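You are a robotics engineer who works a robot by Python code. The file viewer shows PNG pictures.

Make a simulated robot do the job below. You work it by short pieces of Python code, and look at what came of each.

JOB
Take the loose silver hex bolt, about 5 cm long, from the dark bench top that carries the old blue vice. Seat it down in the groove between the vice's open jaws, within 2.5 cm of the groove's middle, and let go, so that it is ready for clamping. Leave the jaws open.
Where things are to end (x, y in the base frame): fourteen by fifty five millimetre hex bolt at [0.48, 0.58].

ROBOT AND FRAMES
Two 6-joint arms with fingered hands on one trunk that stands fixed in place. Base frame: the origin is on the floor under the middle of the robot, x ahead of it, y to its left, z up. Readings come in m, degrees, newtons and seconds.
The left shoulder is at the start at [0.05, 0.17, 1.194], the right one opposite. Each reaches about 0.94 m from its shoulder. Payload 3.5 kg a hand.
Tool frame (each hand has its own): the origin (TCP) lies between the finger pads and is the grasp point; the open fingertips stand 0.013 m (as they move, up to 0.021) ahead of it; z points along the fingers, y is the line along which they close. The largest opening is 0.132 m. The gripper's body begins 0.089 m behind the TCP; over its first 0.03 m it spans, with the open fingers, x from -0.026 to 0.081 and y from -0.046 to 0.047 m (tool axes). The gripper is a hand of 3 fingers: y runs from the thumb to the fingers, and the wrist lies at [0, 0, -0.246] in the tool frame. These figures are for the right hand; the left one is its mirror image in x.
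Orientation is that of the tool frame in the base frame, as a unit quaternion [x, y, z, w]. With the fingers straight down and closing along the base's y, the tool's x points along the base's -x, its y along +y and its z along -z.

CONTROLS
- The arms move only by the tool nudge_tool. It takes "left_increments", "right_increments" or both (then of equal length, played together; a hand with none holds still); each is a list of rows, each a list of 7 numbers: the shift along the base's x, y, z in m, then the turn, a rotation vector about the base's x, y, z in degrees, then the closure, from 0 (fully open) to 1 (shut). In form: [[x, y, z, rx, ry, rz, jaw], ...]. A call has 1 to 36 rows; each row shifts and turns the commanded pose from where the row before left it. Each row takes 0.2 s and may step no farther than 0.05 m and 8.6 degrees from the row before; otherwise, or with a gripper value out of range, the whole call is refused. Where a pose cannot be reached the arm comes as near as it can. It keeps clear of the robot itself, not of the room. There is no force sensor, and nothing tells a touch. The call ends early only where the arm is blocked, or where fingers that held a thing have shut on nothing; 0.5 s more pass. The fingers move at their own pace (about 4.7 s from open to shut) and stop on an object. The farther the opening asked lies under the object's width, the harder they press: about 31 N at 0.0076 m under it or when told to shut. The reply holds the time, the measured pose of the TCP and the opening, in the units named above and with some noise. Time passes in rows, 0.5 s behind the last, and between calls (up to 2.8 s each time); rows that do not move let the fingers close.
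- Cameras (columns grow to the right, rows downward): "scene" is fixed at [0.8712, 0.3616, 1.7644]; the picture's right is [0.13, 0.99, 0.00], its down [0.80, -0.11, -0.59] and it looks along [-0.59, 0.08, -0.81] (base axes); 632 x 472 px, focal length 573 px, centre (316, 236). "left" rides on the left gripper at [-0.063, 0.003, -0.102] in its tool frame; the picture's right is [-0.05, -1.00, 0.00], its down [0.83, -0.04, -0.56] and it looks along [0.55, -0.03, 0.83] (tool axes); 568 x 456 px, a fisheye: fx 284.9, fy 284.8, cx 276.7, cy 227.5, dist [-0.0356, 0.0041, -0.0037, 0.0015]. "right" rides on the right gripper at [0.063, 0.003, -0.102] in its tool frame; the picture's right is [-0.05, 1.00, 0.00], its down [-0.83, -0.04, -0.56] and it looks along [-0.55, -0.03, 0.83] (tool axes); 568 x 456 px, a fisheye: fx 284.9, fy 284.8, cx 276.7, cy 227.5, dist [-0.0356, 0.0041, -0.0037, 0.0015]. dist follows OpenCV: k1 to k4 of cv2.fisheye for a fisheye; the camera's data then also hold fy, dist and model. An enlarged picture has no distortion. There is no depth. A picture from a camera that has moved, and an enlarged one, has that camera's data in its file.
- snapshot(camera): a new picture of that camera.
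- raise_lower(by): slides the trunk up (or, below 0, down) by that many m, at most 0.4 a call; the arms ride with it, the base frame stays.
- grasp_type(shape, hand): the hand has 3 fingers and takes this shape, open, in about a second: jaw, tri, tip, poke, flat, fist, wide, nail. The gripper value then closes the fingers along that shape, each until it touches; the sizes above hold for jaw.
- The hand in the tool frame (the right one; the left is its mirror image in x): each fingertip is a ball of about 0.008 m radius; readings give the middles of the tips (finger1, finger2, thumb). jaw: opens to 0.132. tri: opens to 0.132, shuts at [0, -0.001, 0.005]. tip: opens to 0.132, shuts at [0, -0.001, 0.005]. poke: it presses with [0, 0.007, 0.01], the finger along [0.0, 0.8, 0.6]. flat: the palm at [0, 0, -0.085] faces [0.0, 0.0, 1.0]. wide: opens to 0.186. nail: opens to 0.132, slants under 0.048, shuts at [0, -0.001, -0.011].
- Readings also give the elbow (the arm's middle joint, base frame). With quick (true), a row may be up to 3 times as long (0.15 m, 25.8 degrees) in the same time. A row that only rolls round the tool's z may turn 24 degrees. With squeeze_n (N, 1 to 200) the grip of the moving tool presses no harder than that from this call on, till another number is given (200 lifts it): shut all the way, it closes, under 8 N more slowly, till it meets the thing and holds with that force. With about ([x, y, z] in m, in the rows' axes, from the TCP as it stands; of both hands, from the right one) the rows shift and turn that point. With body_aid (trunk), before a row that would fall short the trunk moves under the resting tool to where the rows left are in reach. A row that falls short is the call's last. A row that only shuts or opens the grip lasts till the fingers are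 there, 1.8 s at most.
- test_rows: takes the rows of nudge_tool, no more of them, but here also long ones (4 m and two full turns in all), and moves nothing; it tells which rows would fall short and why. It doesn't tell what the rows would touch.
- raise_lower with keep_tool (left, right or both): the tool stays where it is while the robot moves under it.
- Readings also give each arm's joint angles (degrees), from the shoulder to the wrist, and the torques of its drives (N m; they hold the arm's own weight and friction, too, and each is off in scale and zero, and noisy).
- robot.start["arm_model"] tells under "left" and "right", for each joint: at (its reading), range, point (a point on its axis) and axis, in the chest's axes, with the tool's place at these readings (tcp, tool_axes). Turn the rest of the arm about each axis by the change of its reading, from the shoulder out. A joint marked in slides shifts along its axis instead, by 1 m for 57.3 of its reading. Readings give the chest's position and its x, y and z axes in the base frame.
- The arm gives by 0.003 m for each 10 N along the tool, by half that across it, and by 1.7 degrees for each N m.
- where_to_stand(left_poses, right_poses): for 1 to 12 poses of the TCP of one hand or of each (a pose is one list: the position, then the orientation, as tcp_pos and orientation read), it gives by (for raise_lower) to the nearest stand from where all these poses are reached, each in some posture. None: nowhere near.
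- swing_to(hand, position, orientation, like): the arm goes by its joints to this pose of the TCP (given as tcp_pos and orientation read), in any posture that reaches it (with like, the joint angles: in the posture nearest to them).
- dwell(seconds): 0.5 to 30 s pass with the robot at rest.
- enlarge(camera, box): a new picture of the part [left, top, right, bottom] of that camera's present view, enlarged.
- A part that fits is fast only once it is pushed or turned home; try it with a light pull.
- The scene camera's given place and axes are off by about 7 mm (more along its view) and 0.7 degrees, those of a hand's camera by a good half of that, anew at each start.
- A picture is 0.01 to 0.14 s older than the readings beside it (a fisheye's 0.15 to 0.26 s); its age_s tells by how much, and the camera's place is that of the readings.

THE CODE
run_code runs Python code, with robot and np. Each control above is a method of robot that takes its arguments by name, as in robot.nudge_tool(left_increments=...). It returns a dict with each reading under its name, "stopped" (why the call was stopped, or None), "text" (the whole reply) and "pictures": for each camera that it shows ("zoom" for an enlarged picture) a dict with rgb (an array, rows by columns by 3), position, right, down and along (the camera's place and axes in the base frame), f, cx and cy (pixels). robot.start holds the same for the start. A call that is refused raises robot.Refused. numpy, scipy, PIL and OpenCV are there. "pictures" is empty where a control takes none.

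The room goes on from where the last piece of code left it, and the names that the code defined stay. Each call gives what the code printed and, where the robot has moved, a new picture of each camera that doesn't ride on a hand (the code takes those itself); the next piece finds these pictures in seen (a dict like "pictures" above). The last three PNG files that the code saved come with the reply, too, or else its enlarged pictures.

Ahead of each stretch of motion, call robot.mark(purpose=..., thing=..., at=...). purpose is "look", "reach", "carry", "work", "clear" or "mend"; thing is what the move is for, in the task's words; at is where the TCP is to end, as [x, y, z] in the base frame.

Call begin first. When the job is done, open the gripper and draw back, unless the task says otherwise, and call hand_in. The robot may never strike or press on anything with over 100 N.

Request:
begin()

```text
The code runs in /workdir/runs/start0.
clock: 0.0
left_tcp_pos: [0.3861, 0.45, 1.148]
left_orientation: [0.0, 1.0, 0.0, 0.001]
left_opening: 0.132
left_shape: jaw
left_fingertips: [[-0.0122, 0.0744, 0.0058], [0.012, 0.0739, 0.0047], [0.0005, -0.0753, 0.004]]
left_joint angles: [39.8, 114.7, 0.0, 3.5, 0.0, -114.7, 50.2]
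left_joint torques: [0.41, 10.29, 0.14, 9.67, -0.16, 0.07, -0.13]
left_elbow: [0.3184, 0.3913, 1.352]
right_tcp_pos: [0.5789, 0.1009, 1.1173]
right_orientation: [0.001, 1.0, 0.0, 0.0]
right_opening: 0.1319
right_shape: jaw
right_fingertips: [[0.0124, 0.0739, 0.0056], [-0.0122, 0.0738, 0.0054], [-0.0009, -0.0758, 0.0048]]
right_joint angles: [-27.2, 106.0, 0.0, 11.3, 0.0, -106.0, -62.8]
right_joint torques: [0.26, 12.56, -1.34, 6.86, 0.02, 0.14, 0.23]
right_elbow: [0.4908, 0.0578, 1.3359]
trunk travel left (down, up): [-0.679, 0.031]
chest position: [-0.0005, 0.0006, 1.1931]
chest axes: [[1.0, 0.0, 0.0], [0.0, 1.0, -0.0006], [0.0, 0.0006, 1.0]]
at 0 s; pictures: scene
```

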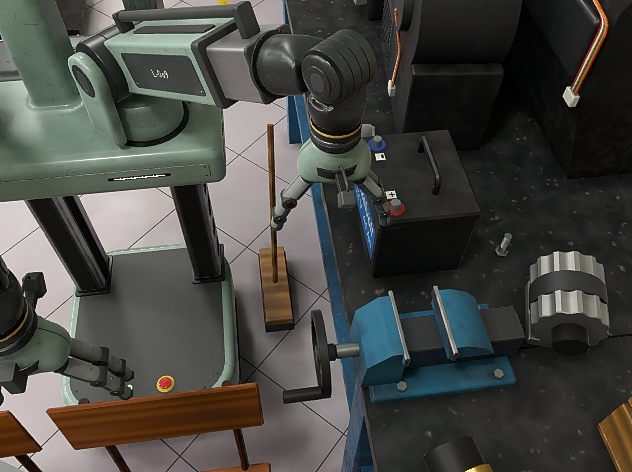

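```python
from PIL import Image
print(robot.start.keys())
p=robot.start['pictures']['scene']
print({k:v for k,v in p.items() if k!='rgb'})
print(robot.start['arm_model'])
z1=robot.enlarge(camera='scene',box=[465,215,545,275])['pictures']['zoom']
z2=robot.enlarge(camera='scene',box=[340,265,530,405])['pictures']['zoom']
l0=robot.snapshot(camera='left')['pictures']['left']
for n,z in [('z1',z1),('z2',z2),('l0',l0)]:
    Image.fromarray(z['rgb']).save(n+'.png'); print(n,z['rgb'].shape,{k:v for k,v in z.items() if k!='rgb'})
```

```text
dict_keys(['stopped', 'text', 'clock', 'left_tcp_pos', 'left_orientation', 'left_opening', 'left_shape', 'left_fingertips', 'left_joint angles', 'left_joint torques', 'left_elbow', 'right_tcp_pos', 'right_orientation', 'right_opening', 'right_shape', 'right_fingertips', 'right_joint angles', 'right_joint torques', 'right_elbow', 'trunk travel left (down, up)', 'chest position', 'chest axes', 'pictures', 'arm_model'])
{'position': array([0.8712, 0.3616, 1.7644]), 'right': array([0.1312, 0.9914, 0.    ]), 'down': array([ 0.8002, -0.1059, -0.5903]), 'along': array([-0.5852,  0.0775, -0.8072]), 'f': 573.0, 'cx': 316.0, 'cy': 236.0, 'age_s': 0.051}
{'left': {'at': [39.78, 114.69, 0.01, 3.53, -0.03, -114.66, 50.21], 'range': [[-107.0, 107.0], [38.0, 138.0], [0.0, 0.0], [0.0, 16.0], [-164.0, 164.0], [-115.0, 115.0], [-172.0, 172.0]], 'point': [[0.05, 0.1693, -0.1292], [0.05, 0.1692, 0.0008], [0.2595, 0.3436, 0.1262], [0.3165, 0.391, 0.1604], [0.3165, 0.391, 0.1604], [0.3864, 0.4491, 0.2022], [0.3864, 0.4492, 0.1372]], 'axis': [[0.0, -0.0006, 1.0], [0.6398, -0.7685, -0.0005], [0.0, 0.0, 0.0], [0.6983, 0.5811, 0.4181], [-0.6983, -0.5811, -0.4181], [0.64, -0.7684, -0.0009], [-0.0002, -0.0013, 1.0]], 'slides': [False, False, False, True, False, False,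 False], 'tcp': [0.3864, 0.4495, -0.0442], 'tool_axes': [[-1.0, -0.0001, -0.0002], [-0.0001, 1.0, 0.0013], [0.0002, 0.0013, -1.0]]}, 'right': {'at': [-27.23, 106.0, 0.0, 11.33, 0.0, -105.99, -62.77], 'range': [[-107.0, 107.0], [38.0, 138.0], [0.0, 0.0], [0.0, 16.0], [-164.0, 164.0], [-115.0, 115.0], [-172.0, 172.0]], 'point': [[0.05, -0.1707, -0.1294], [0.05, -0.1708, 0.0006], [0.3064, -0.0389, 0.0834], [0.4926, 0.0569, 0.1434], [0.4926, 0.0569, 0.1434], [0.5781, 0.1008, 0.171], [0.5781, 0.1009, 0.106]], 'axis': [[0.0, 0.0006, -1.0], [0.4575, -0.8892, -0.0006], [0.0, 0.0, 0.0], [0.8548, 0.4396, 0.2759], [0.8548, 0.4396, 0.2759], [0.4575, -0.8892, -0.0005], [0.0, 0.0006, -1.0]], 'slides': [False, False, False, True, False, False, False], 'tcp': [0.5781, 0.101, -0.0753], 'tool_axes': [[-1.0, 0.0001, 0.0], [0.0001, 1.0, 0.0006], [0.0, 0.0006, -1.0]]}}
z1 (472, 632, 3) {'position': array([0.8712, 0.3616, 1.7644]), 'right': array([0.1312, 0.9914, 0.    ]), 'down': array([ 0.8002, -0.1059, -0.5903]), 'along': array([-0.5852,  0.0775, -0.8072]), 'f': 4507.5, 'cx': -1170.8, 'cy': 165.2, 'age_s': 0.051}
z2 (472, 632, 3) {'position': array([0.8712, 0.3616, 1.7644]), 'right': array([0.1312, 0.9914, 0.    ]), 'down': array([ 0.8002, -0.1059, -0.5903]), 'along': array([-0.5852,  0.0775, -0.8072]), 'f': 1905.9, 'cx': -79.8, 'cy': -93.3, 'age_s': 0.051}
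l0 (456, 568, 3) {'position': array([0.4508, 0.4546, 1.25  ]), 'right': array([ 5.260e-02, -9.986e-01,  1.000e-04]), 'down': array([-0.8308, -0.0437,  0.5547]), 'along': array([-0.554 , -0.0292, -0.832 ]), 'f': 284.9, 'cx': 276.7, 'cy': 227.5, 'fy': 284.8, 'dist': array([-0.0356,  0.0041, -0.0037,  0.0015]), 'model': 'fisheye', 'age_s': 0.166}
at 0 s; pictures: z1.png, z2.png, l0.png
```

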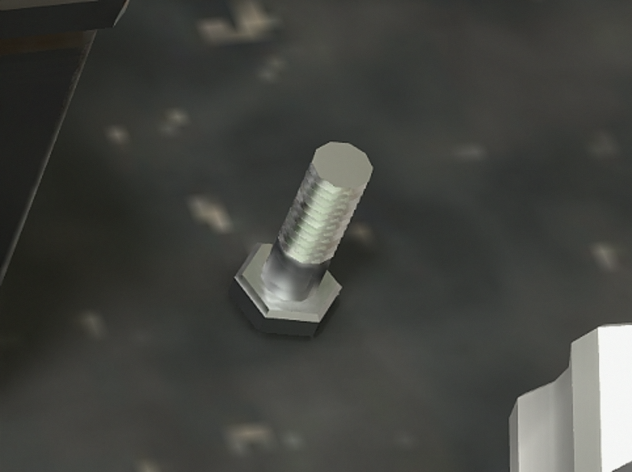

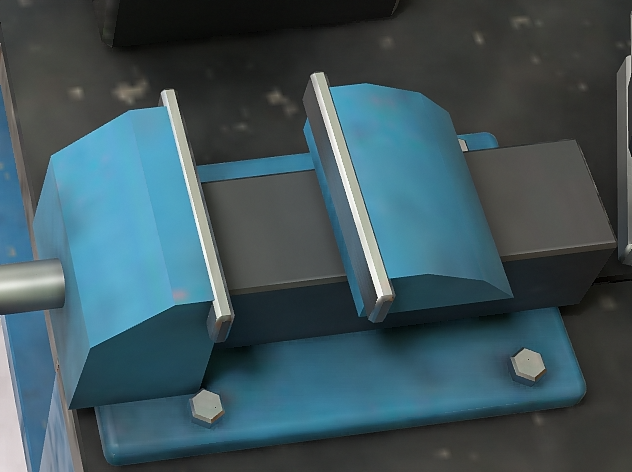

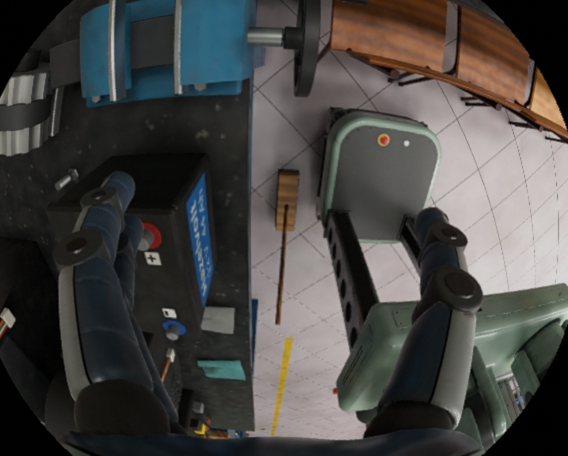

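```python
z3=robot.enlarge(camera='left',box=[36,155,100,205])['pictures']['zoom']
z4=robot.enlarge(camera='left',box=[60,0,240,130])['pictures']['zoom']
r0=robot.snapshot(camera='right')['pictures']['right']
for n,z in [('z3',z3),('z4',z4),('r0',r0)]:
    Image.fromarray(z['rgb']).save(n+'.png'); print(n,z['rgb'].shape,{k:v for k,v in z.items() if k!='rgb'})
```

```text
z3 (568, 568, 3) {'position': array([0.4508, 0.4546, 1.25  ]), 'right': array([ 5.260e-02, -9.986e-01,  1.000e-04]), 'down': array([-0.8308, -0.0437,  0.5547]), 'along': array([-0.554 , -0.0292, -0.832 ]), 'f': 1144.5, 'cx': 1403.0, 'cy': 548.5, 'age_s': 0.166}
z4 (568, 568, 3) {'position': array([0.4508, 0.4546, 1.25  ]), 'right': array([ 5.260e-02, -9.986e-01,  1.000e-04]), 'down': array([-0.8308, -0.0437,  0.5547]), 'along': array([-0.554 , -0.0292, -0.832 ]), 'f': 282.7, 'cx': 606.2, 'cy': 606.2, 'age_s': 0.166}
r0 (456, 568, 3) {'position': array([0.5159, 0.1062, 1.2185]), 'right': array([ 5.160e-02,  9.986e-01, -5.000e-04]), 'down': array([ 0.83  , -0.0426,  0.5562]), 'along': array([ 0.5554, -0.0291, -0.8311]), 'f': 284.9, 'cx': 276.7, 'cy': 227.5, 'fy': 284.8, 'dist': array([-0.0356,  0.0041, -0.0037,  0.0015]), 'model': 'fisheye', 'age_s': 0.209}
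at 0 s; pictures: z3.png, z4.png, r0.png
```

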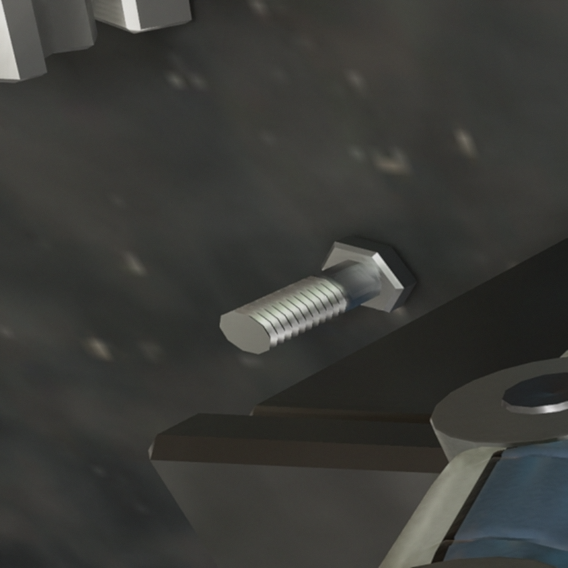

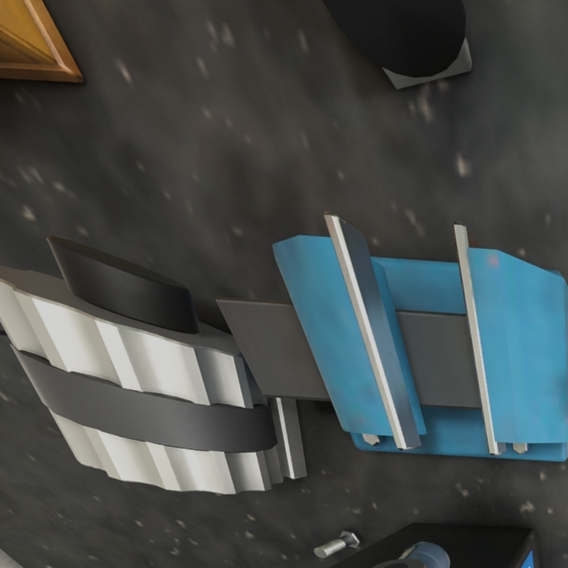

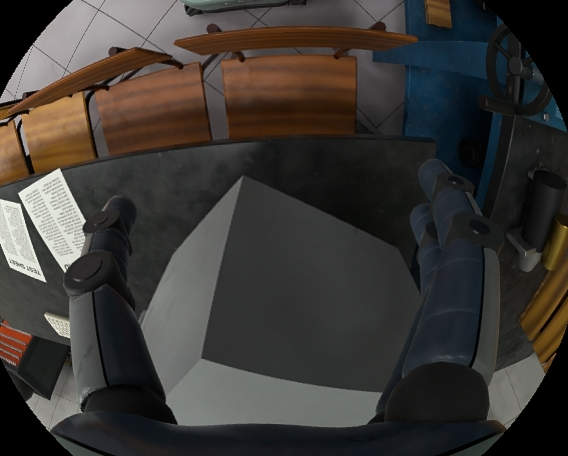

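```python
import cv2
np.set_printoptions(precision=4,suppress=True)
def ray(p,u,v):
    if p.get('model')=='fisheye':
        K=np.array([[p['f'],0,p['cx']],[0,p['fy'],p['cy']],[0,0,1.]])
        x,y=cv2.fisheye.undistortPoints(np.array([[[u,v]]],float),K,np.array(p['dist'],float))[0,0]
    else:
        x,y=(u-p['cx'])/p['f'],(v-p['cy'])/p['f']
    d=np.array(p['right'])*x+np.array(p['down'])*y+np.array(p['along'])
    return np.array(p['position']),d/np.linalg.norm(d)
def tri(*obs):
    A=np.zeros((3,3));b=np.zeros(3);rs=[ray(*o) for o in obs]
    for o,d in rs:
        M=np.eye(3)-np.outer(d,d);A+=M;b+=M@o
    X=np.linalg.solve(A,b)
    return X,[round(float(np.linalg.norm(np.cross(X-o,d))),4) for o,d in rs]
def onz(p,u,v,z):
    o,d=ray(p,u,v);return o+d*(z-o[2])/d[2]
def proj(p,X):
    q=np.array(X)-p['position'];c=np.array([q@p['right'],q@p['down'],q@p['along']])
    if p.get('model')=='fisheye':
        K=np.array([[p['f'],0,p['cx']],[0,p['fy'],p['cy']],[0,0,1.]])
        return cv2.fisheye.projectPoints(c.reshape(1,1,3),np.zeros(3),np.zeros(3),K,np.array(p['dist'],float))[0][0,0]
    return np.array([p['cx']+p['f']*c[0]/c[2],p['cy']+p['f']*c[1]/c[2]])
S0=robot.start['pictures']['scene']
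print('tip',tri((z1,342,165),(z3,245,332)))
print('headtop',tri((z1,288,282),(z3,362,277)))
# jaw plates
print('far jaw, -x',tri((z2,318,75),(z4,402,447)))
print('far jaw, +x',tri((z2,386,294),(z4,330,216)))
print('near jaw, -x',tri((z2,168,92),(z4,493,453)))
print('near jaw, +x',tri((z2,226,315),(z4,459,226)))
print('slide end +x',tri((z2,615,243),(z4,217,300)))
print('slide end -x',tri((z2,576,140),(z4,263,396)))
print('battery top corner',tri((S0,480,211),(l0,49,208)))
print('battery top corner2',tri((S0,381,229),(l0,184,203)))
print('battery red terminal',tri((S0,397,207),(l0,151,236)))
```

```text
tip (array([0.3014, 0.7916, 0.9254]), [0.0063, 0.0063])
headtop (array([0.3006, 0.7927, 0.877 ]), [0.0067, 0.0067])
far jaw, -x (array([0.4247, 0.616 , 0.9837]), [0.0052, 0.0052])
far jaw, +x (array([0.5411, 0.6162, 0.986 ]), [0.0043, 0.0043])
near jaw, -x (array([0.4219, 0.5452, 0.9759]), [0.0048, 0.0048])
near jaw, +x (array([0.5416, 0.544 , 0.9831]), [0.0034, 0.0034])
slide end +x (array([0.5112, 0.7439, 0.9458]), [0.0054, 0.0054])
slide end -x (array([0.4545, 0.7442, 0.9463]), [0.0063, 0.0063])
battery top corner (array([0.3254, 0.7034, 1.0372]), [0.003, 0.003])
battery top corner2 (array([0.2951, 0.5523, 0.9718]), [0.0015, 0.0015])
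battery red terminal (array([0.2906, 0.5741, 1.0278]), [0.0042, 0.0042])
at 0 s; pictures: none, as the robot has not moved
```

```python
z5=robot.enlarge(camera='scene',box=[340,90,632,310])['pictures']['zoom']
z6=robot.enlarge(camera='left',box=[40,140,240,370])['pictures']['zoom']
z7=robot.enlarge(camera='scene',box=[250,110,420,240])['pictures']['zoom']
for n,z in [('z5',z5),('z6',z6),('z7',z7)]:
    Image.fromarray(z['rgb']).save(n+'.png'); print(n,z['rgb'].shape,z['f'],z['cx'],z['cy'])
```

```text
z5 (472, 632, 3) 1229.3 -46.0 313.2
z6 (568, 568, 3) 451.6 617.1 201.9
z7 (472, 632, 3) 2080.4 247.0 457.5
at 0 s; pictures: z5.png, z6.png, z7.png
```

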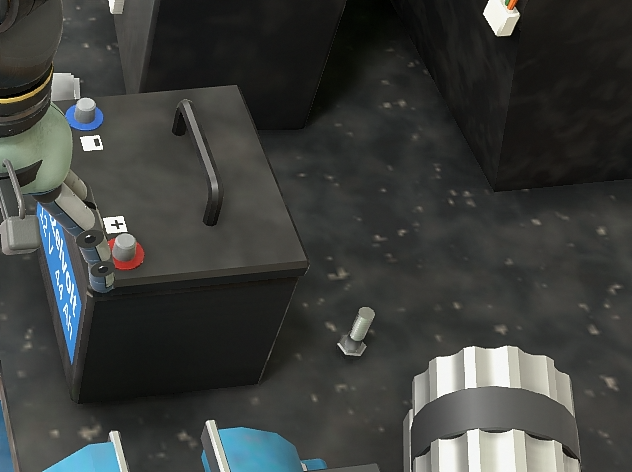

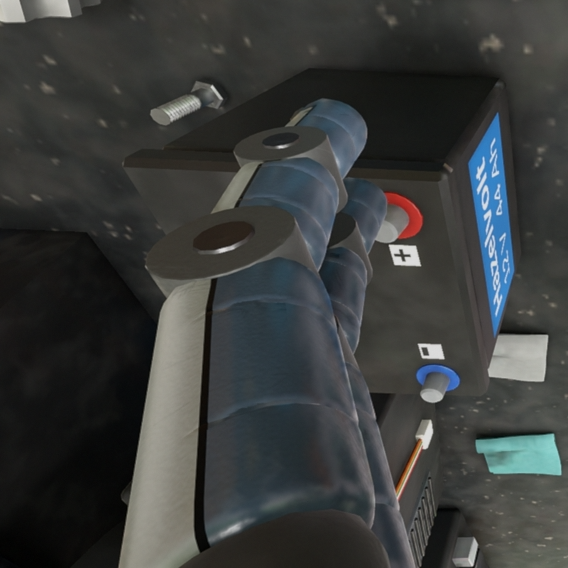

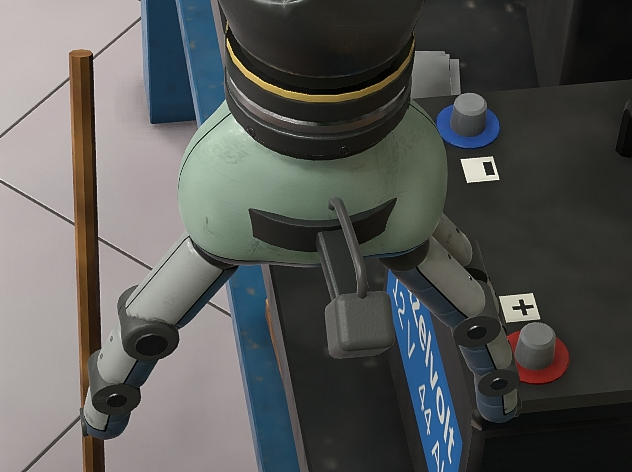

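```python
print('bat top corner',tri((z5,306,262),(z6,126,166)))
print('bat bottom corner',tri((z5,261,383),(z6,308,69)))
print('bat bottom corner near',tri((z5,76,403),(z6,500,79)))
print('blue term',tri((z5,85,104),(z6,431,394)))
for uv in [(237,86),(306,262),(90,283)]: print('bat top',onz(z5,*uv,1.035))
for uv in [(210,222),(178,133)]: print('handle foot',onz(z5,*uv,1.035))
for z in [1.06,1.07,1.08]: print('handle top',onz(z5,215,183,z),onz(z5,185,102,z))
print('case corner',onz(z5,494,191,0.868),onz(z5,631,180,0.868),onz(z5,395,15,0.868))
print('case2 corner',onz(z5,303,128,0.868))
for z in [0.98,1.0,1.02]: print('alt top back',onz(z5,490,347,z),onz(S0,570,297,z))
for z in [0.93,0.95]: print('alt side',onz(z5,413,380,z),onz(z5,570,375,z))
from scipy.spatial.transform import Rotation as R
print(robot.where_to_stand(left_poses=[[0.30,0.79,0.915,*(R.from_euler('z',90,degrees=True)*R.from_quat([0,1,0,0])).as_quat()],[0.48,0.58,1.06,*(R.from_euler('z',90,degrees=True)*R.from_quat([0,1,0,0])).as_quat()]])['text'])
print(robot.test_rows(left_increments=[[-0.0,0.18,-0.02,0,0,45,0.3],[-0.06,0.14,-0.03,0,0,40,0.5],[-0.025,0.02,-0.1,0,0,5,0.6],[0,0,-0.083,0,0,0,0.6],[0,0,0.15,0,0,0,0.6],[0.18,-0.21,0,0,0,0,0.6],[0,0,-0.075,0,0,0,0.6]])['text'])
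```

```text
bat top corner (array([0.3277, 0.7018, 1.0416]), [0.0056, 0.0056])
bat bottom corner (array([0.3213, 0.7086, 0.8625]), [0.0062, 0.0062])
bat bottom corner near (array([0.3087, 0.5506, 0.8366]), [0.0055, 0.0055])
blue term (array([0.1894, 0.5562, 1.0827]), [0.0007, 0.0007])
bat top [0.1368 0.7015 1.035 ]
bat top [0.3297 0.7025 1.035 ]
bat top [0.328  0.5362 1.035 ]
handle foot [0.2815 0.6404 1.035 ]
handle foot [0.1844 0.6386 1.035 ]
handle top [0.2638 0.6446 1.06  ] [0.1745 0.643  1.06  ]
handle top [0.2725 0.6406 1.07  ] [0.1844 0.639  1.07  ]
handle top [0.2811 0.6366 1.08  ] [0.1943 0.635  1.08  ]
case corner [0.1441 0.9886 0.868 ] [0.148  1.1274 0.868 ] [-0.1173  0.981   0.868 ]
case2 corner [0.0369 0.8295 0.868 ]
alt top back [0.3892 0.8444 0.98  ] [0.4728 0.8175 0.98  ]
alt top back [0.4015 0.8321 1.    ] [0.483  0.8059 1.    ]
alt top back [0.4138 0.8198 1.02  ] [0.4932 0.7943 1.02  ]
alt side [0.3813 0.8009 0.93  ] [0.3934 0.9289 0.93  ]
alt side [0.3931 0.7904 0.95  ] [0.4048 0.9153 0.95  ]
by: None
every row is in reach
left fingertips at the last pose, as now bent (base frame): [[0.407, 0.592, 0.985], [0.407, 0.568, 0.985], [0.556, 0.58, 0.986]]
at 0 s; pictures: scene
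```

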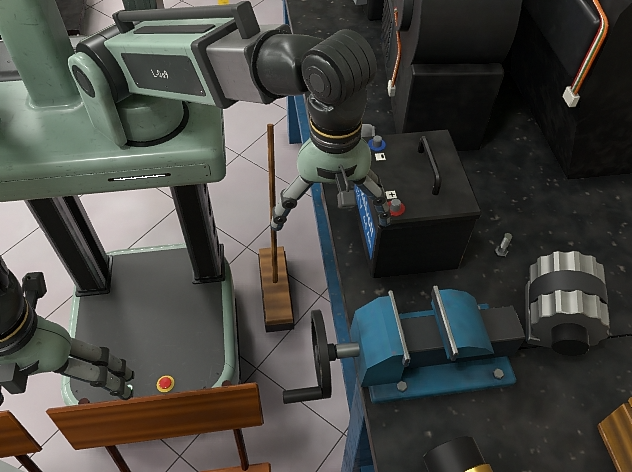

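```python
def bez(P,t):
    P=[np.array(p,float) for p in P]
    while len(P)>1: P=[(1-t)*a+t*b for a,b in zip(P[:-1],P[1:])]
    return P[0]
def ss(t): 
    t=np.clip(t,0,1); return t*t*(3-2*t)
def path_rows(P,N,yaw=0,g0=0,g1=0,yaw_end=1.0,g_end=1.0):
    ts=np.linspace(0,1,400);pts=np.array([bez(P,t) for t in ts])
    s=np.r_[0,np.cumsum(np.linalg.norm(np.diff(pts,axis=0),axis=1))]
    u=np.arange(N+1)/N
    q=np.array([np.interp(ss(u)*s[-1],s,pts[:,k]) for k in range(3)]).T
    a=yaw*ss(u/yaw_end); g=g0+(g1-g0)*np.clip(u/g_end,0,1)
    return [[*map(float,q[i+1]-q[i]),0.,0.,float(a[i+1]-a[i]),float(g[i+1])] for i in range(N)],q
cmd=np.array([0.3863,0.4498,1.1483])
goal=np.array([0.303,0.792,0.975])
rows,q=path_rows([cmd,[0.345,0.65,1.15],[0.303,0.792,1.16],goal],20,yaw=90,g0=0,g1=0.6,yaw_end=0.82,g_end=0.8)
print(q); print(np.abs(np.array(rows)).max(0))
t=robot.test_rows(left_increments=rows);print(t['text'])
if 'every row is in reach' in t['text']:
    robot.mark(purpose='reach',thing='silver hex bolt',at=[0.303,0.792,0.916])
    r1=robot.nudge_tool(left_increments=rows);print(r1['text']);cmd=goal.copy()
    l1=robot.snapshot(camera='left')['pictures']['left']
    Image.fromarray(l1['rgb']).save('l1.png')
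```

```text
[[0.3863 0.4498 1.1483]
 [0.3856 0.453  1.1483]
 [0.3837 0.4623 1.1484]
 [0.3806 0.4769 1.1486]
 [0.3765 0.4962 1.1488]
 [0.3714 0.5194 1.1489]
 [0.3655 0.546  1.1489]
 [0.3588 0.5752 1.1484]
 [0.3515 0.6063 1.147 ]
 [0.3436 0.6386 1.144 ]
 [0.3355 0.6712 1.1385]
 [0.3274 0.7029 1.1292]
 [0.3197 0.7319 1.1147]
 [0.3132 0.7558 1.0945]
 [0.3085 0.7726 1.0703]
 [0.3056 0.7829 1.0453]
 [0.3041 0.7883 1.0222]
 [0.3033 0.7908 1.0026]
 [0.3031 0.7918 0.9878]
 [0.303  0.792  0.9783]
 [0.303  0.792  0.975 ]]
[0.0081 0.0326 0.025  0.     0.     8.2105 0.6   ]
every row is in reach
left fingertips at the last pose, as now bent (base frame): [[0.229, 0.804, 0.97], [0.229, 0.78, 0.97], [0.378, 0.793, 0.971]]
clock: 5.3
left_tcp_pos: [0.3043, 0.7941, 0.9748]
left_orientation: [-0.706, 0.708, -0.002, -0.002]
left_opening: 0.0524
left_shape: jaw
left_fingertips: [[-0.0116, 0.0343, 0.0055], [0.0116, 0.0338, 0.0055], [-0.0002, -0.0355, 0.0044]]
left_joint angles: [67.8, 92.5, 0.0, 14.5, 0.0, -92.8, 111.9]
left_joint torques: [-0.35, 16.27, 0.09, 0.83, -0.21, -0.03, -0.09]
left_elbow: [0.2669, 0.6998, 1.2181]
right_tcp_pos: [0.5787, 0.1011, 1.1176]
right_orientation: [0.001, 1.0, 0.0, 0.0]
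right_opening: 0.1319
right_shape: jaw
right_fingertips: [[0.0124, 0.0739, 0.0056], [-0.0122, 0.0738, 0.0054], [-0.0009, -0.0758, 0.0048]]
right_joint angles: [-27.2, 106.0, 0.0, 11.3, 0.0, -106.0, -62.8]
right_joint torques: [0.33, 12.45, -1.32, 6.98, -0.02, 0.14, 0.24]
right_elbow: [0.4918, 0.0558, 1.339]
left joints allow a turn about the tool's z of: [280.0, -60.0]
trunk travel left (down, up): [-0.679, 0.031]
chest position: [-0.0006, 0.001, 1.1931]
chest axes: [[1.0, 0.0, 0.0001], [0.0, 1.0, -0.001], [-0.0001, 0.001, 1.0]]
at 5 s; pictures: scene, l1.png
```

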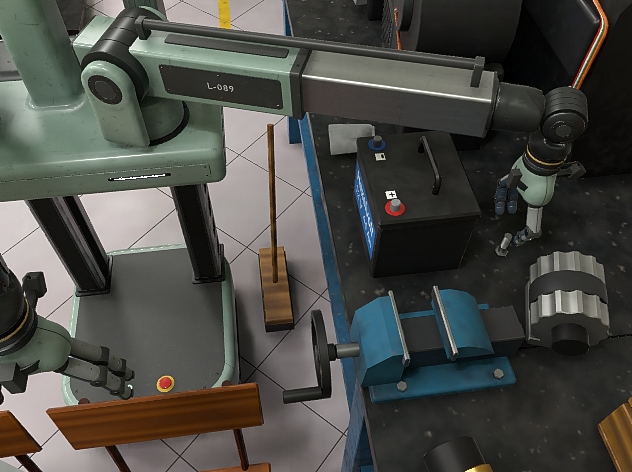

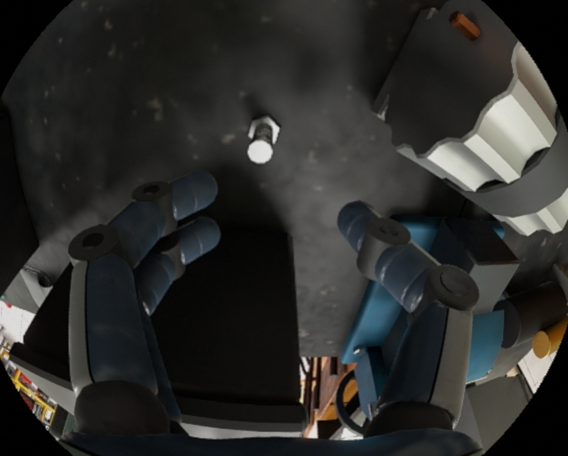

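```python
e=robot.enlarge(camera='left',box=[222,100,302,180]);a1=e['pictures']['zoom'];print(e['text'])
a2=robot.enlarge(camera='left',box=[165,95,395,290])['pictures']['zoom']
a3=robot.enlarge(camera='scene',box=[460,185,565,265])['pictures']['zoom']
for n,z in [('a1',a1),('a2',a2),('a3',a3)]:
    Image.fromarray(z['rgb']).save(n+'.png'); print(n,z['rgb'].shape,{k:v for k,v in z.items() if k!='rgb'})
def tips(r):
    return np.array(r['left_tcp_pos'])+R.from_quat(r['left_orientation']).apply(np.array(r['left_fingertips']))
for X in tips(r1): print(X,proj(a2,X),proj(a3,X))
```

```text
6.18 times; it has an f, cx and cy of its own
a1 (568, 568, 3) {'position': array([0.3014, 0.8566, 1.0759]), 'right': array([ 0.9989,  0.0471, -0.001 ]), 'down': array([ 0.0397, -0.8281,  0.5592]), 'along': array([ 0.0254, -0.5586, -0.8291]), 'f': 1760.5, 'cx': 384.9, 'cy': 865.2, 'age_s': 0.178}
a2 (568, 568, 3) {'position': array([0.3014, 0.8566, 1.0759]), 'right': array([ 0.9989,  0.0471, -0.001 ]), 'down': array([ 0.0397, -0.8281,  0.5592]), 'along': array([ 0.0254, -0.5586, -0.8291]), 'f': 601.3, 'cx': 274.5, 'cy': 376.1, 'age_s': 0.178}
a3 (472, 632, 3) {'position': array([0.8712, 0.3616, 1.7644]), 'right': array([0.1312, 0.9914, 0.    ]), 'down': array([ 0.8002, -0.1059, -0.5903]), 'along': array([-0.5852,  0.0775, -0.8072]), 'f': 3380.6, 'cx': -843.4, 'cy': 300.9, 'age_s': 0.097}
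[0.27   0.8058 0.9692] [100.2795 278.6942] [345.2141 107.8641]
[0.2705 0.7826 0.9694] [114.5901 378.4626] [272.1087 116.4442]
[0.3398 0.7942 0.9704] [447.7142 347.9304] [388.6586 292.8827]
at 5 s; pictures: a1.png, a2.png, a3.png
```

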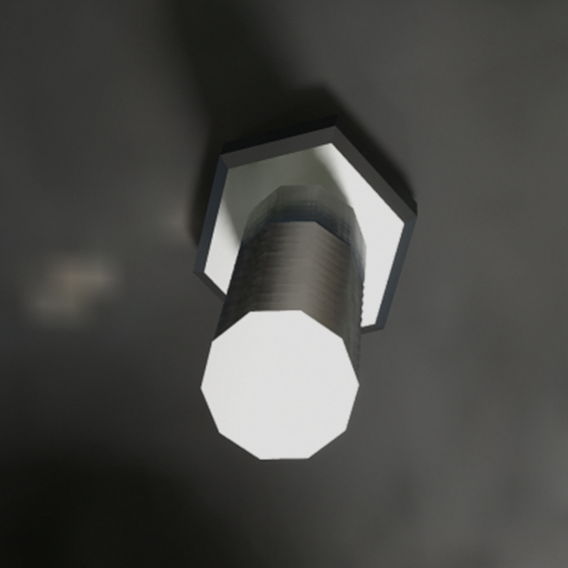

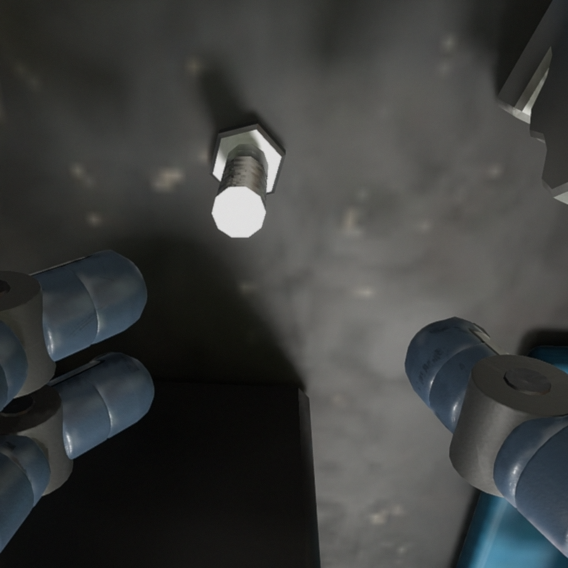

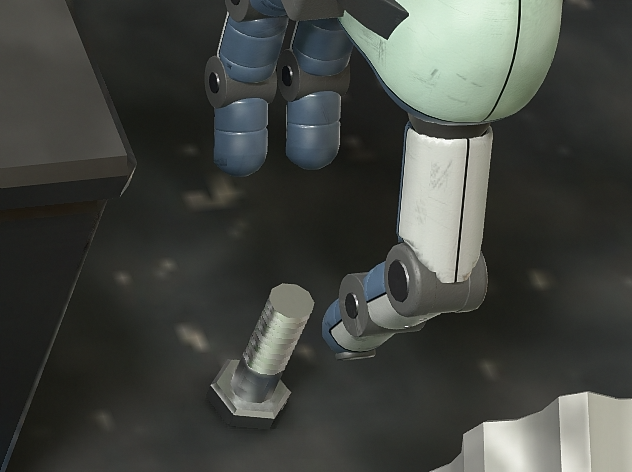

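```python
from scipy.optimize import least_squares
r0s=robot.start
def corr(p,par,r=None):
    q=dict(p)
    if r is None:
        dR=R.from_rotvec(par[3:6]);dt=par[0:3]
    else:
        Rt=R.from_quat(r['left_orientation']);dR=R.from_rotvec(Rt.apply(par[9:12]));dt=Rt.apply(par[6:9])
    q['position']=p['position']+dt
    for k in ['right','down','along']: q[k]=dR.apply(p[k])
    return q
nomtips=np.array([[-0.012,0.0342,0.0052],[0.012,0.0342,0.0052],[0,-0.0353,0.0042]])
T1=np.array(r1['left_tcp_pos'])+R.from_quat(r1['left_orientation']).apply(nomtips)
T0=tips(r0s)
known=[(a2,r1,T1[0],(108,289),3),(a2,r1,T1[1],(119,387),3),(a2,r1,T1[2],(444,359),3),
       (a3,None,T1[0],(313,143),3),(a3,None,T1[1],(240,150),3),(a3,None,T1[2],(349,327),4),
       (z7,None,T0[2],(105,417),4),(z7,None,T0[0],(497,402),4)]
pts={'tip':[(z1,None,(342,165),2),(z3,r0s,(245,332),2),(a1,r1,(280,385),4)],
 'head':[(z1,None,(288,279),4),(z3,r0s,(362,277),3),(a1,r1,(304,243),6)],
 'fj-':[(z2,None,(318,75),2),(z4,r0s,(402,447),2)],
 'fj+':[(z2,None,(386,294),2),(z4,r0s,(330,216),2)],
 'nj-':[(z2,None,(168,92),2),(z4,r0s,(493,453),2)],
 'nj+':[(z2,None,(226,315),2),(z4,r0s,(459,226),2)],
 'se+':[(z2,None,(615,243),2),(z4,r0s,(217,300),2)],
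 'se-':[(z2,None,(576,140),2),(z4,r0s,(263,396),2)],
 'bb':[(z5,None,(261,383),2),(z6,r0s,(308,69),3),(a2,r1,(304,391),4)],
 'bt':[(z5,None,(306,262),2),(z6,r0s,(126,166),3)]}
def bundle(known,pts,extra=None):
    names=list(pts)
    x0=np.r_[np.zeros(12),np.concatenate([tri(*[(o[0],*o[2]) for o in pts[n]])[0] for n in names])]
    def f(x):
        par=x[:12];res=[par[:3]/0.007,par[3:6]/np.radians(0.6),par[6:9]/0.003,par[9:12]/np.radians(0.35)]
        for p,r,X,uv,s in known: res.append((proj(corr(p,par,r),X)-uv)/s)
        P={n:x[12+3*i:15+3*i] for i,n in enumerate(names)}
        for n in names:
            for p,r,uv,s in pts[n]: res.append((proj(corr(p,par,r),P[n])-uv)/s)
        res.append((P['tip']-P['head'])[:2]/0.0003)
        zz=np.array([P[k][2] for k in ['fj-','fj+','nj-','nj+']]);res.append((zz-zz.mean())/0.0007)
        if extra: res+=extra(P)
        return np.concatenate(res)
    s=least_squares(f,x0,x_scale=0.01)
    C=np.sqrt(np.diag(np.linalg.inv(s.jac.T@s.jac)))
    print('cost',s.cost,'par',s.x[:12]);print(np.round(s.fun,1))
    P={n:s.x[12+3*i:15+3*i] for i,n in enumerate(names)}
    for i,n in enumerate(names): print(n,P[n],C[12+3*i:15+3*i])
    return s.x[:12],P
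par,P=bundle(known,pts)
c=corr(a1,par,r1)
print('dia',np.linalg.norm(onz(c,201,388,P['tip'][2])-onz(c,359,385,P['tip'][2])))
```

```text
cost 5.202037625026585 par [ 0.0028 -0.0043  0.0084  0.0098  0.0057 -0.004  -0.0029  0.0008 -0.0014
 -0.0005 -0.0001 -0.0023]
[ 0.4 -0.6  1.2  0.9  0.5 -0.4 -1.   0.3 -0.5 -0.1 -0.  -0.4 -0.3 -0.3
 -0.2  0.4  0.5 -0.2  0.   0.  -0.7  0.1  1.2 -0.3 -0.2 -0.4 -0.5  0.7
  0.2 -0.1  0.2  0.1  0.1 -0.1  0.1  0.4 -0.1  0.  -0.4  0.3 -0.3 -0.1
 -0.4 -0.2 -0.   0.2 -0.1  0.2  0.1 -0.2  0.3 -0.3 -0.   0.1 -0.1  0.1
 -0.   0.  -0.1  0.1  0.1 -0.2  0.2 -0.3 -0.7 -0.2 -0.5 -0.   0.2 -0.3
  0.  -0.1  0.  -0.1 -0.  -0.1 -0.1  0.1 -0.   0.1]
tip [0.2935 0.8057 0.9195] [0.0004 0.0005 0.001 ]
head [0.2935 0.8057 0.8719] [0.0005 0.0005 0.0014]
fj- [0.4257 0.6176 0.9935] [0.0012 0.0013 0.0023]
fj+ [0.5407 0.6183 0.9937] [0.001  0.0015 0.0022]
nj- [0.4256 0.5447 0.9936] [0.0013 0.0011 0.0023]
nj+ [0.5411 0.5456 0.9936] [0.001  0.0012 0.0022]
se+ [0.5106 0.7488 0.95  ] [0.001  0.0019 0.0024]
se- [0.4536 0.7499 0.9495] [0.0012 0.002  0.0026]
bb [0.3205 0.7129 0.8689] [0.0013 0.0013 0.0021]
bt [0.3206 0.7133 1.0381] [0.0023 0.0029 0.0032]
dia 0.01444266553816539
at 5 s; pictures: none, as the robot has not moved
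```

```python
cur=np.array(r1['left_tcp_pos']);goal=np.array([0.296,0.8057,0.912])
rows,q=path_rows([cur,[0.296,0.8057,0.955],[0.296,0.8057,0.94],goal],7,g0=0.6,g1=0.78)
t=robot.test_rows(left_increments=rows);print(t['text'])
if 'every row is in reach' in t['text']:
    robot.mark(purpose='reach',thing='silver hex bolt',at=goal.tolist())
    r2=robot.nudge_tool(left_increments=rows);print(r2['text'])
    b1=robot.enlarge(camera='left',box=[205,130,345,270])['pictures']['zoom']
    b2=robot.enlarge(camera='scene',box=[455,205,560,285])['pictures']['zoom']
    Image.fromarray(b1['rgb']).save('b1.png');Image.fromarray(b2['rgb']).save('b2.png')
    for X in [*tips(r2),P['tip'],P['head']]: print(X,proj(corr(b1,par,r2),X),proj(corr(b2,par),X))
```

```text
every row is in reach
left fingertips at the last pose, as now bent (base frame): [[0.261, 0.816, 0.908], [0.261, 0.792, 0.908], [0.33, 0.804, 0.909]]
clock: 7.3
left_tcp_pos: [0.2948, 0.805, 0.9136]
left_orientation: [-0.706, 0.708, -0.002, -0.002]
left_opening: 0.0282
left_shape: jaw
left_fingertips: [[-0.0111, 0.0216, 0.0046], [0.0122, 0.0222, 0.0049], [0.0, -0.0237, 0.0046]]
left_joint angles: [68.9, 87.2, 0.0, 15.0, 0.0, -87.5, 110.9]
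left_joint torques: [0.0, 15.57, 0.2, -2.17, -0.23, 0.07, -0.09]
left_elbow: [0.258, 0.7083, 1.164]
right_tcp_pos: [0.5786, 0.1011, 1.1176]
right_orientation: [0.001, 1.0, 0.0, 0.0]
right_opening: 0.1319
right_shape: jaw
right_fingertips: [[0.0124, 0.0739, 0.0056], [-0.0122, 0.0738, 0.0054], [-0.0009, -0.0758, 0.0048]]
right_joint angles: [-27.2, 106.0, 0.0, 11.3, 0.0, -106.0, -62.8]
right_joint torques: [0.4, 12.51, -1.5, 7.12, 0.0, 0.12, 0.22]
right_elbow: [0.4918, 0.0558, 1.339]
left joints allow a turn about the tool's z of: [280.0, -60.0]
trunk travel left (down, up): [-0.679, 0.031]
chest position: [-0.0006, 0.0011, 1.1931]
chest axes: [[1.0, 0.0, 0.0001], [0.0, 1.0, -0.001], [-0.0001, 0.001, 1.0]]
[0.2732 0.8161 0.9089] [115.073  264.5357] [322.1305 148.6392]
[0.2726 0.7928 0.9088] [117.6191 436.0336] [251.6026 154.7387]
[0.3185 0.8049 0.909 ] [510.1584 369.5171] [335.8729 266.2613]
[0.2935 0.8057 0.9195] [295.7408 406.2503] [321.0084 182.5749]
[0.2935 0.8057 0.8719] [295.2012 218.7926] [280.5032 269.4875]
at 7 s; pictures: scene, b1.png, b2.png
```

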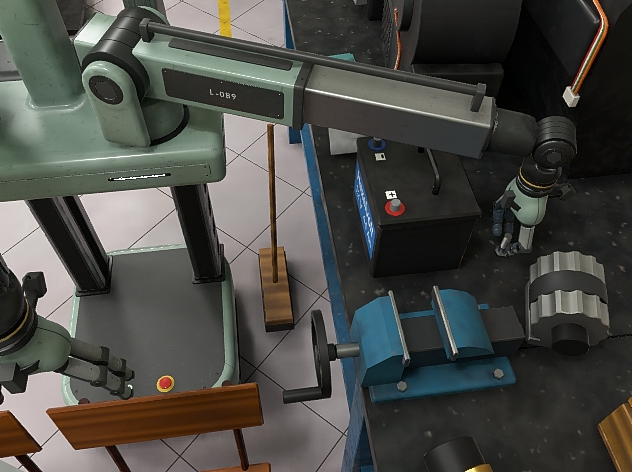

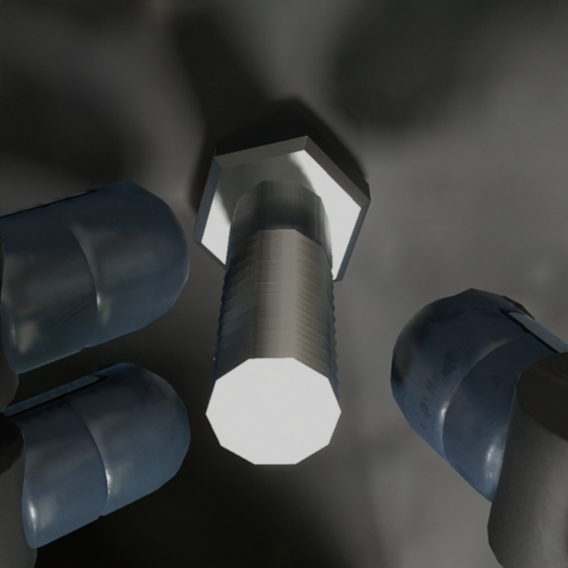

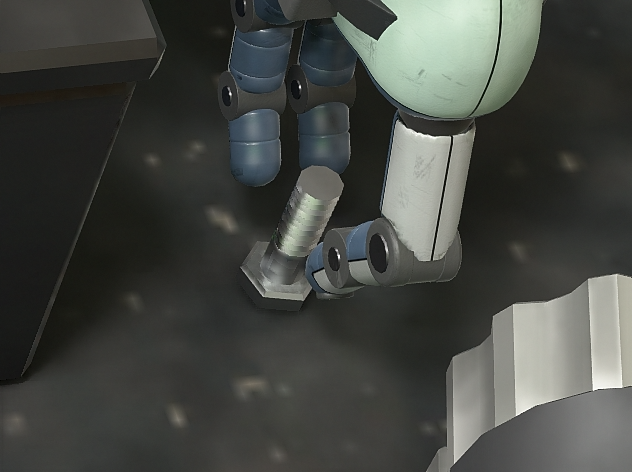

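```python
e=robot.snapshot(camera='left');print(e['text'],e.keys());print({k:v for k,v in e['pictures']['left'].items() if k!='rgb'})
print({k:v for k,v in b1.items() if k!='rgb'})
b3=robot.enlarge(camera='left',box=[205,130,345,270])['pictures']['zoom']
b4=robot.enlarge(camera='scene',box=[455,205,560,285])['pictures']['zoom']
Image.fromarray(b3['rgb']).save('b3.png');Image.fromarray(b4['rgb']).save('b4.png')
for X in [*tips(r2),P['tip'],P['head']]: print(X,proj(corr(b3,par,r2),X),proj(corr(b4,par),X))
```

```text
taken dict_keys(['stopped', 'text', 'taken', 'pictures'])
{'position': array([0.2907, 0.8677, 1.0134]), 'right': array([ 0.9988,  0.0478, -0.0013]), 'down': array([ 0.0404, -0.8285,  0.5586]), 'along': array([ 0.0256, -0.558 , -0.8295]), 'f': 284.9, 'cx': 276.7, 'cy': 227.5, 'fy': 284.8, 'dist': array([-0.0356,  0.0041, -0.0037,  0.0015]), 'model': 'fisheye', 'age_s': 0.159}
{'position': array([0.2907, 0.8677, 1.0134]), 'right': array([ 0.9988,  0.0478, -0.0013]), 'down': array([ 0.0404, -0.8285,  0.5586]), 'along': array([ 0.0256, -0.558 , -0.8295]), 'f': 1078.5, 'cx': 291.0, 'cy': 398.7, 'age_s': 0.159}
[0.2732 0.8161 0.9089] [115.073  264.5357] [322.1305 148.6392]
[0.2726 0.7928 0.9088] [117.6191 436.0336] [251.6026 154.7387]
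[0.3185 0.8049 0.909 ] [510.1584 369.5171] [335.8729 266.2613]
[0.2935 0.8057 0.9195] [295.7408 406.2503] [321.0084 182.5749]
[0.2935 0.8057 0.8719] [295.2012 218.7926] [280.5032 269.4875]
at 7 s; pictures: b3.png, b4.png
```

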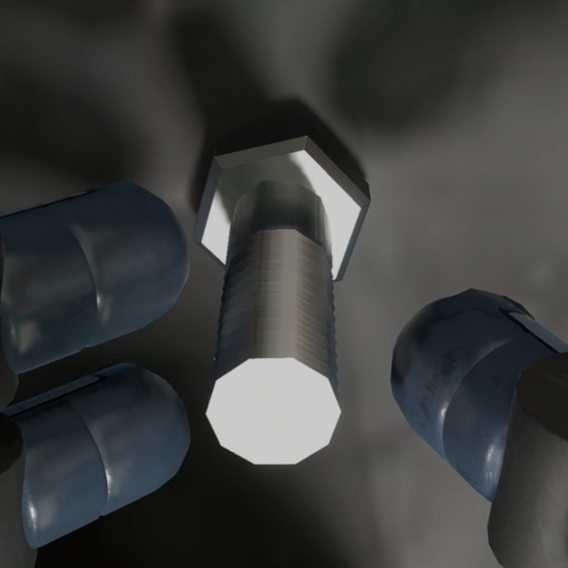

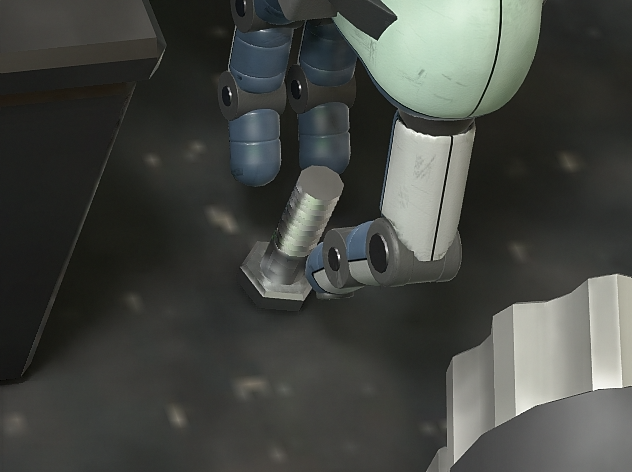

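```python
robot.mark(purpose='reach',thing='silver hex bolt',at=[0.296,0.8057,0.912])
r3=robot.nudge_tool(left_increments=[[0,0,0,0,0,0,1.0]],squeeze_n=12);print(r3['text'])
c1=robot.enlarge(camera='left',box=[205,130,345,270])['pictures']['zoom']
c2=robot.enlarge(camera='scene',box=[455,205,560,285])['pictures']['zoom']
Image.fromarray(c1['rgb']).save('c1.png');Image.fromarray(c2['rgb']).save('c2.png')
```

```text
clock: 9.2
left_tcp_pos: [0.2948, 0.8049, 0.9135]
left_orientation: [-0.706, 0.708, -0.002, -0.003]
left_opening: 0.0029
left_shape: jaw
left_fingertips: [[-0.0114, 0.0078, 0.0053], [0.0117, 0.0095, 0.0047], [-0.0001, -0.0091, 0.0036]]
left_joint angles: [68.9, 87.2, 0.0, 15.0, 0.0, -87.5, 110.9]
left_joint torques: [0.1, 16.27, 0.21, -1.55, -0.18, 0.02, -0.15]
left_elbow: [0.258, 0.7083, 1.164]
right_tcp_pos: [0.5787, 0.1012, 1.1176]
right_orientation: [0.001, 1.0, 0.0, 0.0]
right_opening: 0.1319
right_shape: jaw
right_fingertips: [[0.0124, 0.0739, 0.0056], [-0.0122, 0.0738, 0.0054], [-0.0009, -0.0758, 0.0048]]
right_joint angles: [-27.2, 106.0, 0.0, 11.3, 0.0, -106.0, -62.8]
right_joint torques: [0.25, 12.57, -1.44, 7.09, -0.03, 0.13, 0.23]
right_elbow: [0.4918, 0.0558, 1.339]
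left joints allow a turn about the tool's z of: [280.0, -60.0]
trunk travel left (down, up): [-0.679, 0.031]
chest position: [-0.0006, 0.0011, 1.1931]
chest axes: [[1.0, 0.0, 0.0001], [0.0, 1.0, -0.0011], [-0.0001, 0.0011, 1.0]]
at 9 s; pictures: scene, c1.png, c2.png
```

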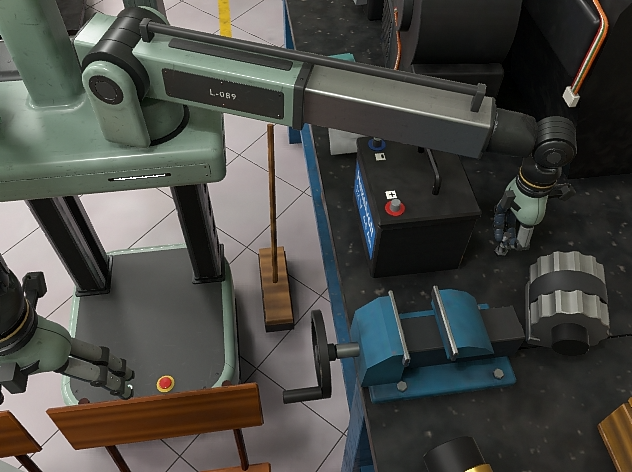

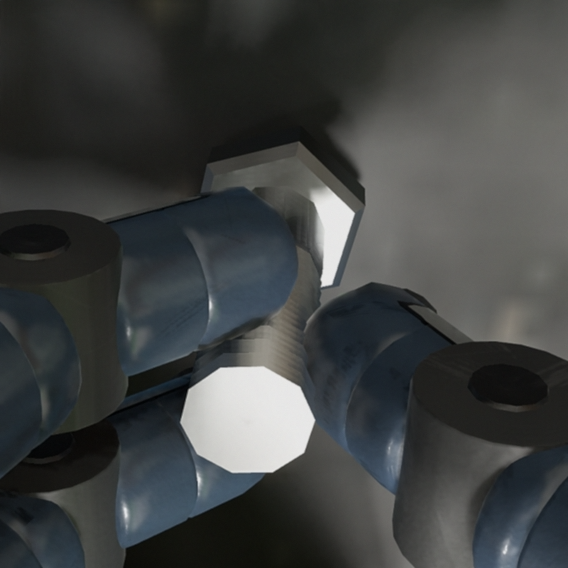

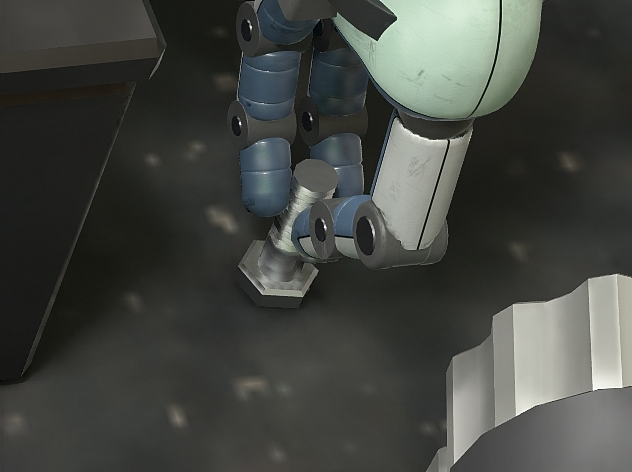

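```python
robot.mark(purpose='carry',thing='silver hex bolt',at=[0.484,0.581,0.998])
r4=robot.nudge_tool(left_increments=[[0,0,d,0,0,0,1.0] for d in [0.004,0.008,0.012,0.014,0.012]]);print(r4['text'])
d1=robot.enlarge(camera='left',box=[205,130,345,270])['pictures']['zoom']
d2=robot.enlarge(camera='scene',box=[460,190,565,270])['pictures']['zoom']
Image.fromarray(d1['rgb']).save('d1.png');Image.fromarray(d2['rgb']).save('d2.png')
```

```text
clock: 10.8
left_tcp_pos: [0.2944, 0.8052, 0.9591]
left_orientation: [-0.706, 0.708, -0.002, -0.002]
left_opening: 0.0014
left_shape: jaw
left_fingertips: [[-0.0114, 0.0078, 0.0053], [0.012, 0.0093, 0.0049], [-0.0004, -0.0087, 0.0047]]
left_joint angles: [69.0, 91.3, 0.0, 14.9, 0.0, -91.5, 110.8]
left_joint torques: [0.0, 17.15, 0.14, -0.11, -0.18, -0.07, -0.14]
left_elbow: [0.2614, 0.7093, 1.2059]
right_tcp_pos: [0.5787, 0.1012, 1.1176]
right_orientation: [0.001, 1.0, 0.0, 0.0]
right_opening: 0.1319
right_shape: jaw
right_fingertips: [[0.0124, 0.0739, 0.0056], [-0.0122, 0.0738, 0.0054], [-0.0009, -0.0758, 0.0048]]
right_joint angles: [-27.2, 106.0, 0.0, 11.3, 0.0, -106.0, -62.8]
right_joint torques: [0.29, 12.64, -1.34, 7.0, 0.0, 0.12, 0.24]
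right_elbow: [0.4918, 0.0558, 1.339]
left joints allow a turn about the tool's z of: [280.0, -60.0]
trunk travel left (down, up): [-0.679, 0.031]
chest position: [-0.0004, 0.001, 1.1929]
chest axes: [[1.0, 0.0, 0.0001], [0.0, 1.0, -0.0011], [-0.0001, 0.0011, 1.0]]
at 11 s; pictures: scene, d1.png, d2.png
```

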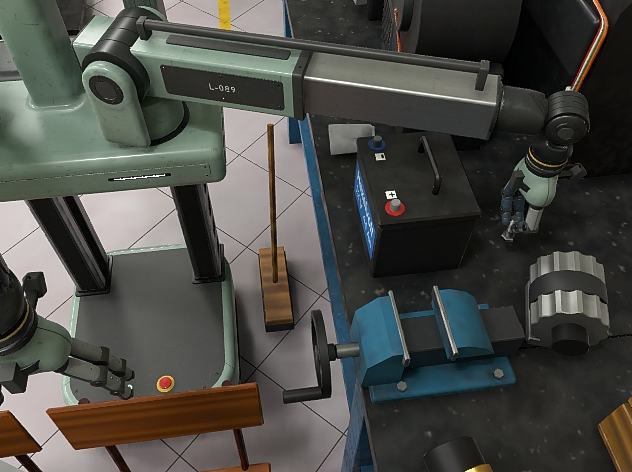

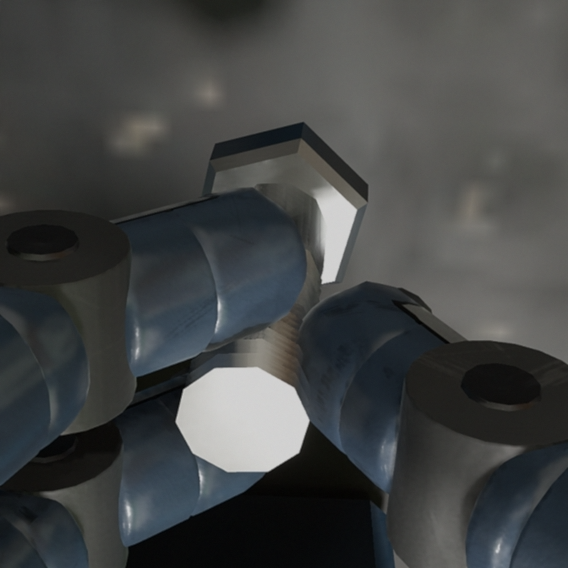

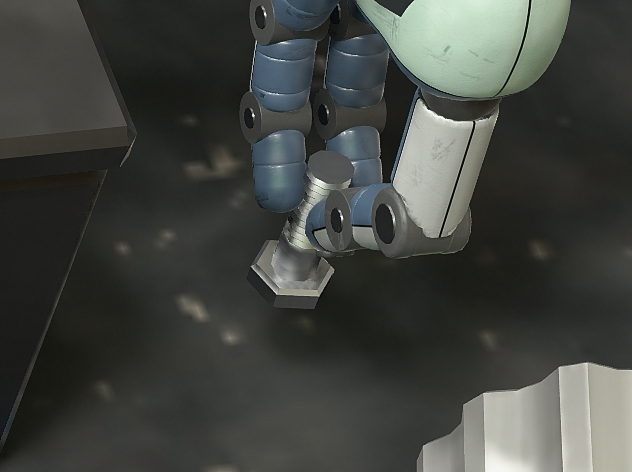

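```python
ch,cs=corr(d1,par,r4),corr(d2,par)
tp=tri((ch,243,419),(cs,330,167));hd=tri((ch,280,222),(cs,291,267))
print(tp,hd,(tp[0]-hd[0])/np.linalg.norm(tp[0]-hd[0]))
ch0,cs0=corr(b1,par,r2),corr(b2,par)
tp0=tri((ch0,273,410),(cs0,321,183));hd0=tri((ch0,282.5,220),(cs0,281,270))
print(tp0,hd0,(tp0[0]-hd0[0])/np.linalg.norm(tp0[0]-hd0[0]))
print('rel',tp[0]-r4['left_tcp_pos'],tp0[0]-r2['left_tcp_pos'])
c=corr(z2,par)
print('slide',[onz(c,*uv,0.95) for uv in [(203,183),(315,170),(345,274),(229,289)]])
cur=np.array(r4['left_tcp_pos']);goal=np.array([0.487,0.5815,1.03])
rows,q=path_rows([cur,[0.30,0.80,1.11],[0.40,0.76,1.13],[0.487,0.5815,1.14],[0.487,0.5815,1.10],goal],22,g0=1,g1=1)
print(q)
```

```text
(array([0.2884, 0.8056, 0.9669]), [0.0007, 0.0007]) (array([0.2914, 0.8064, 0.9189]), [0.0001, 0.0001]) [-0.0623 -0.0169  0.9979]
(array([0.2921, 0.8056, 0.9191]), [0.0012, 0.0012]) (array([0.2925, 0.8058, 0.8713]), [0.0009, 0.0009]) [-0.0076 -0.0043  1.    ]
rel [-0.006   0.0004  0.0078] [-0.0027  0.0006  0.0055]
slide [array([0.4534, 0.561 , 0.95  ]), array([0.4535, 0.6169, 0.95  ]), array([0.5093, 0.6167, 0.95  ]), array([0.5097, 0.5606, 0.95  ])]
[[0.2944 0.8052 0.9591]
 [0.2945 0.8051 0.9617]
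 [0.295  0.8048 0.9693]
 [0.2962 0.804  0.9813]
 [0.2987 0.8025 0.9971]
 [0.3034 0.7997 1.0159]
 [0.3112 0.7946 1.0364]
 [0.3227 0.7862 1.0569]
 [0.3378 0.7739 1.0755]
 [0.3555 0.7578 1.0908]
 [0.3744 0.7385 1.1025]
 [0.3937 0.717  1.1106]
 [0.4125 0.6942 1.1154]
 [0.4303 0.6707 1.1171]
 [0.4467 0.6475 1.1156]
 [0.4613 0.6254 1.1104]
 [0.4733 0.6059 1.1008]
 [0.4816 0.5915 1.0858]
 [0.4856 0.5843 1.0682]
 [0.4867 0.582  1.0523]
 [0.487  0.5815 1.0403]
 [0.487  0.5815 1.0326]
 [0.487  0.5815 1.03  ]]
at 11 s; pictures: none, as the robot has not moved
```

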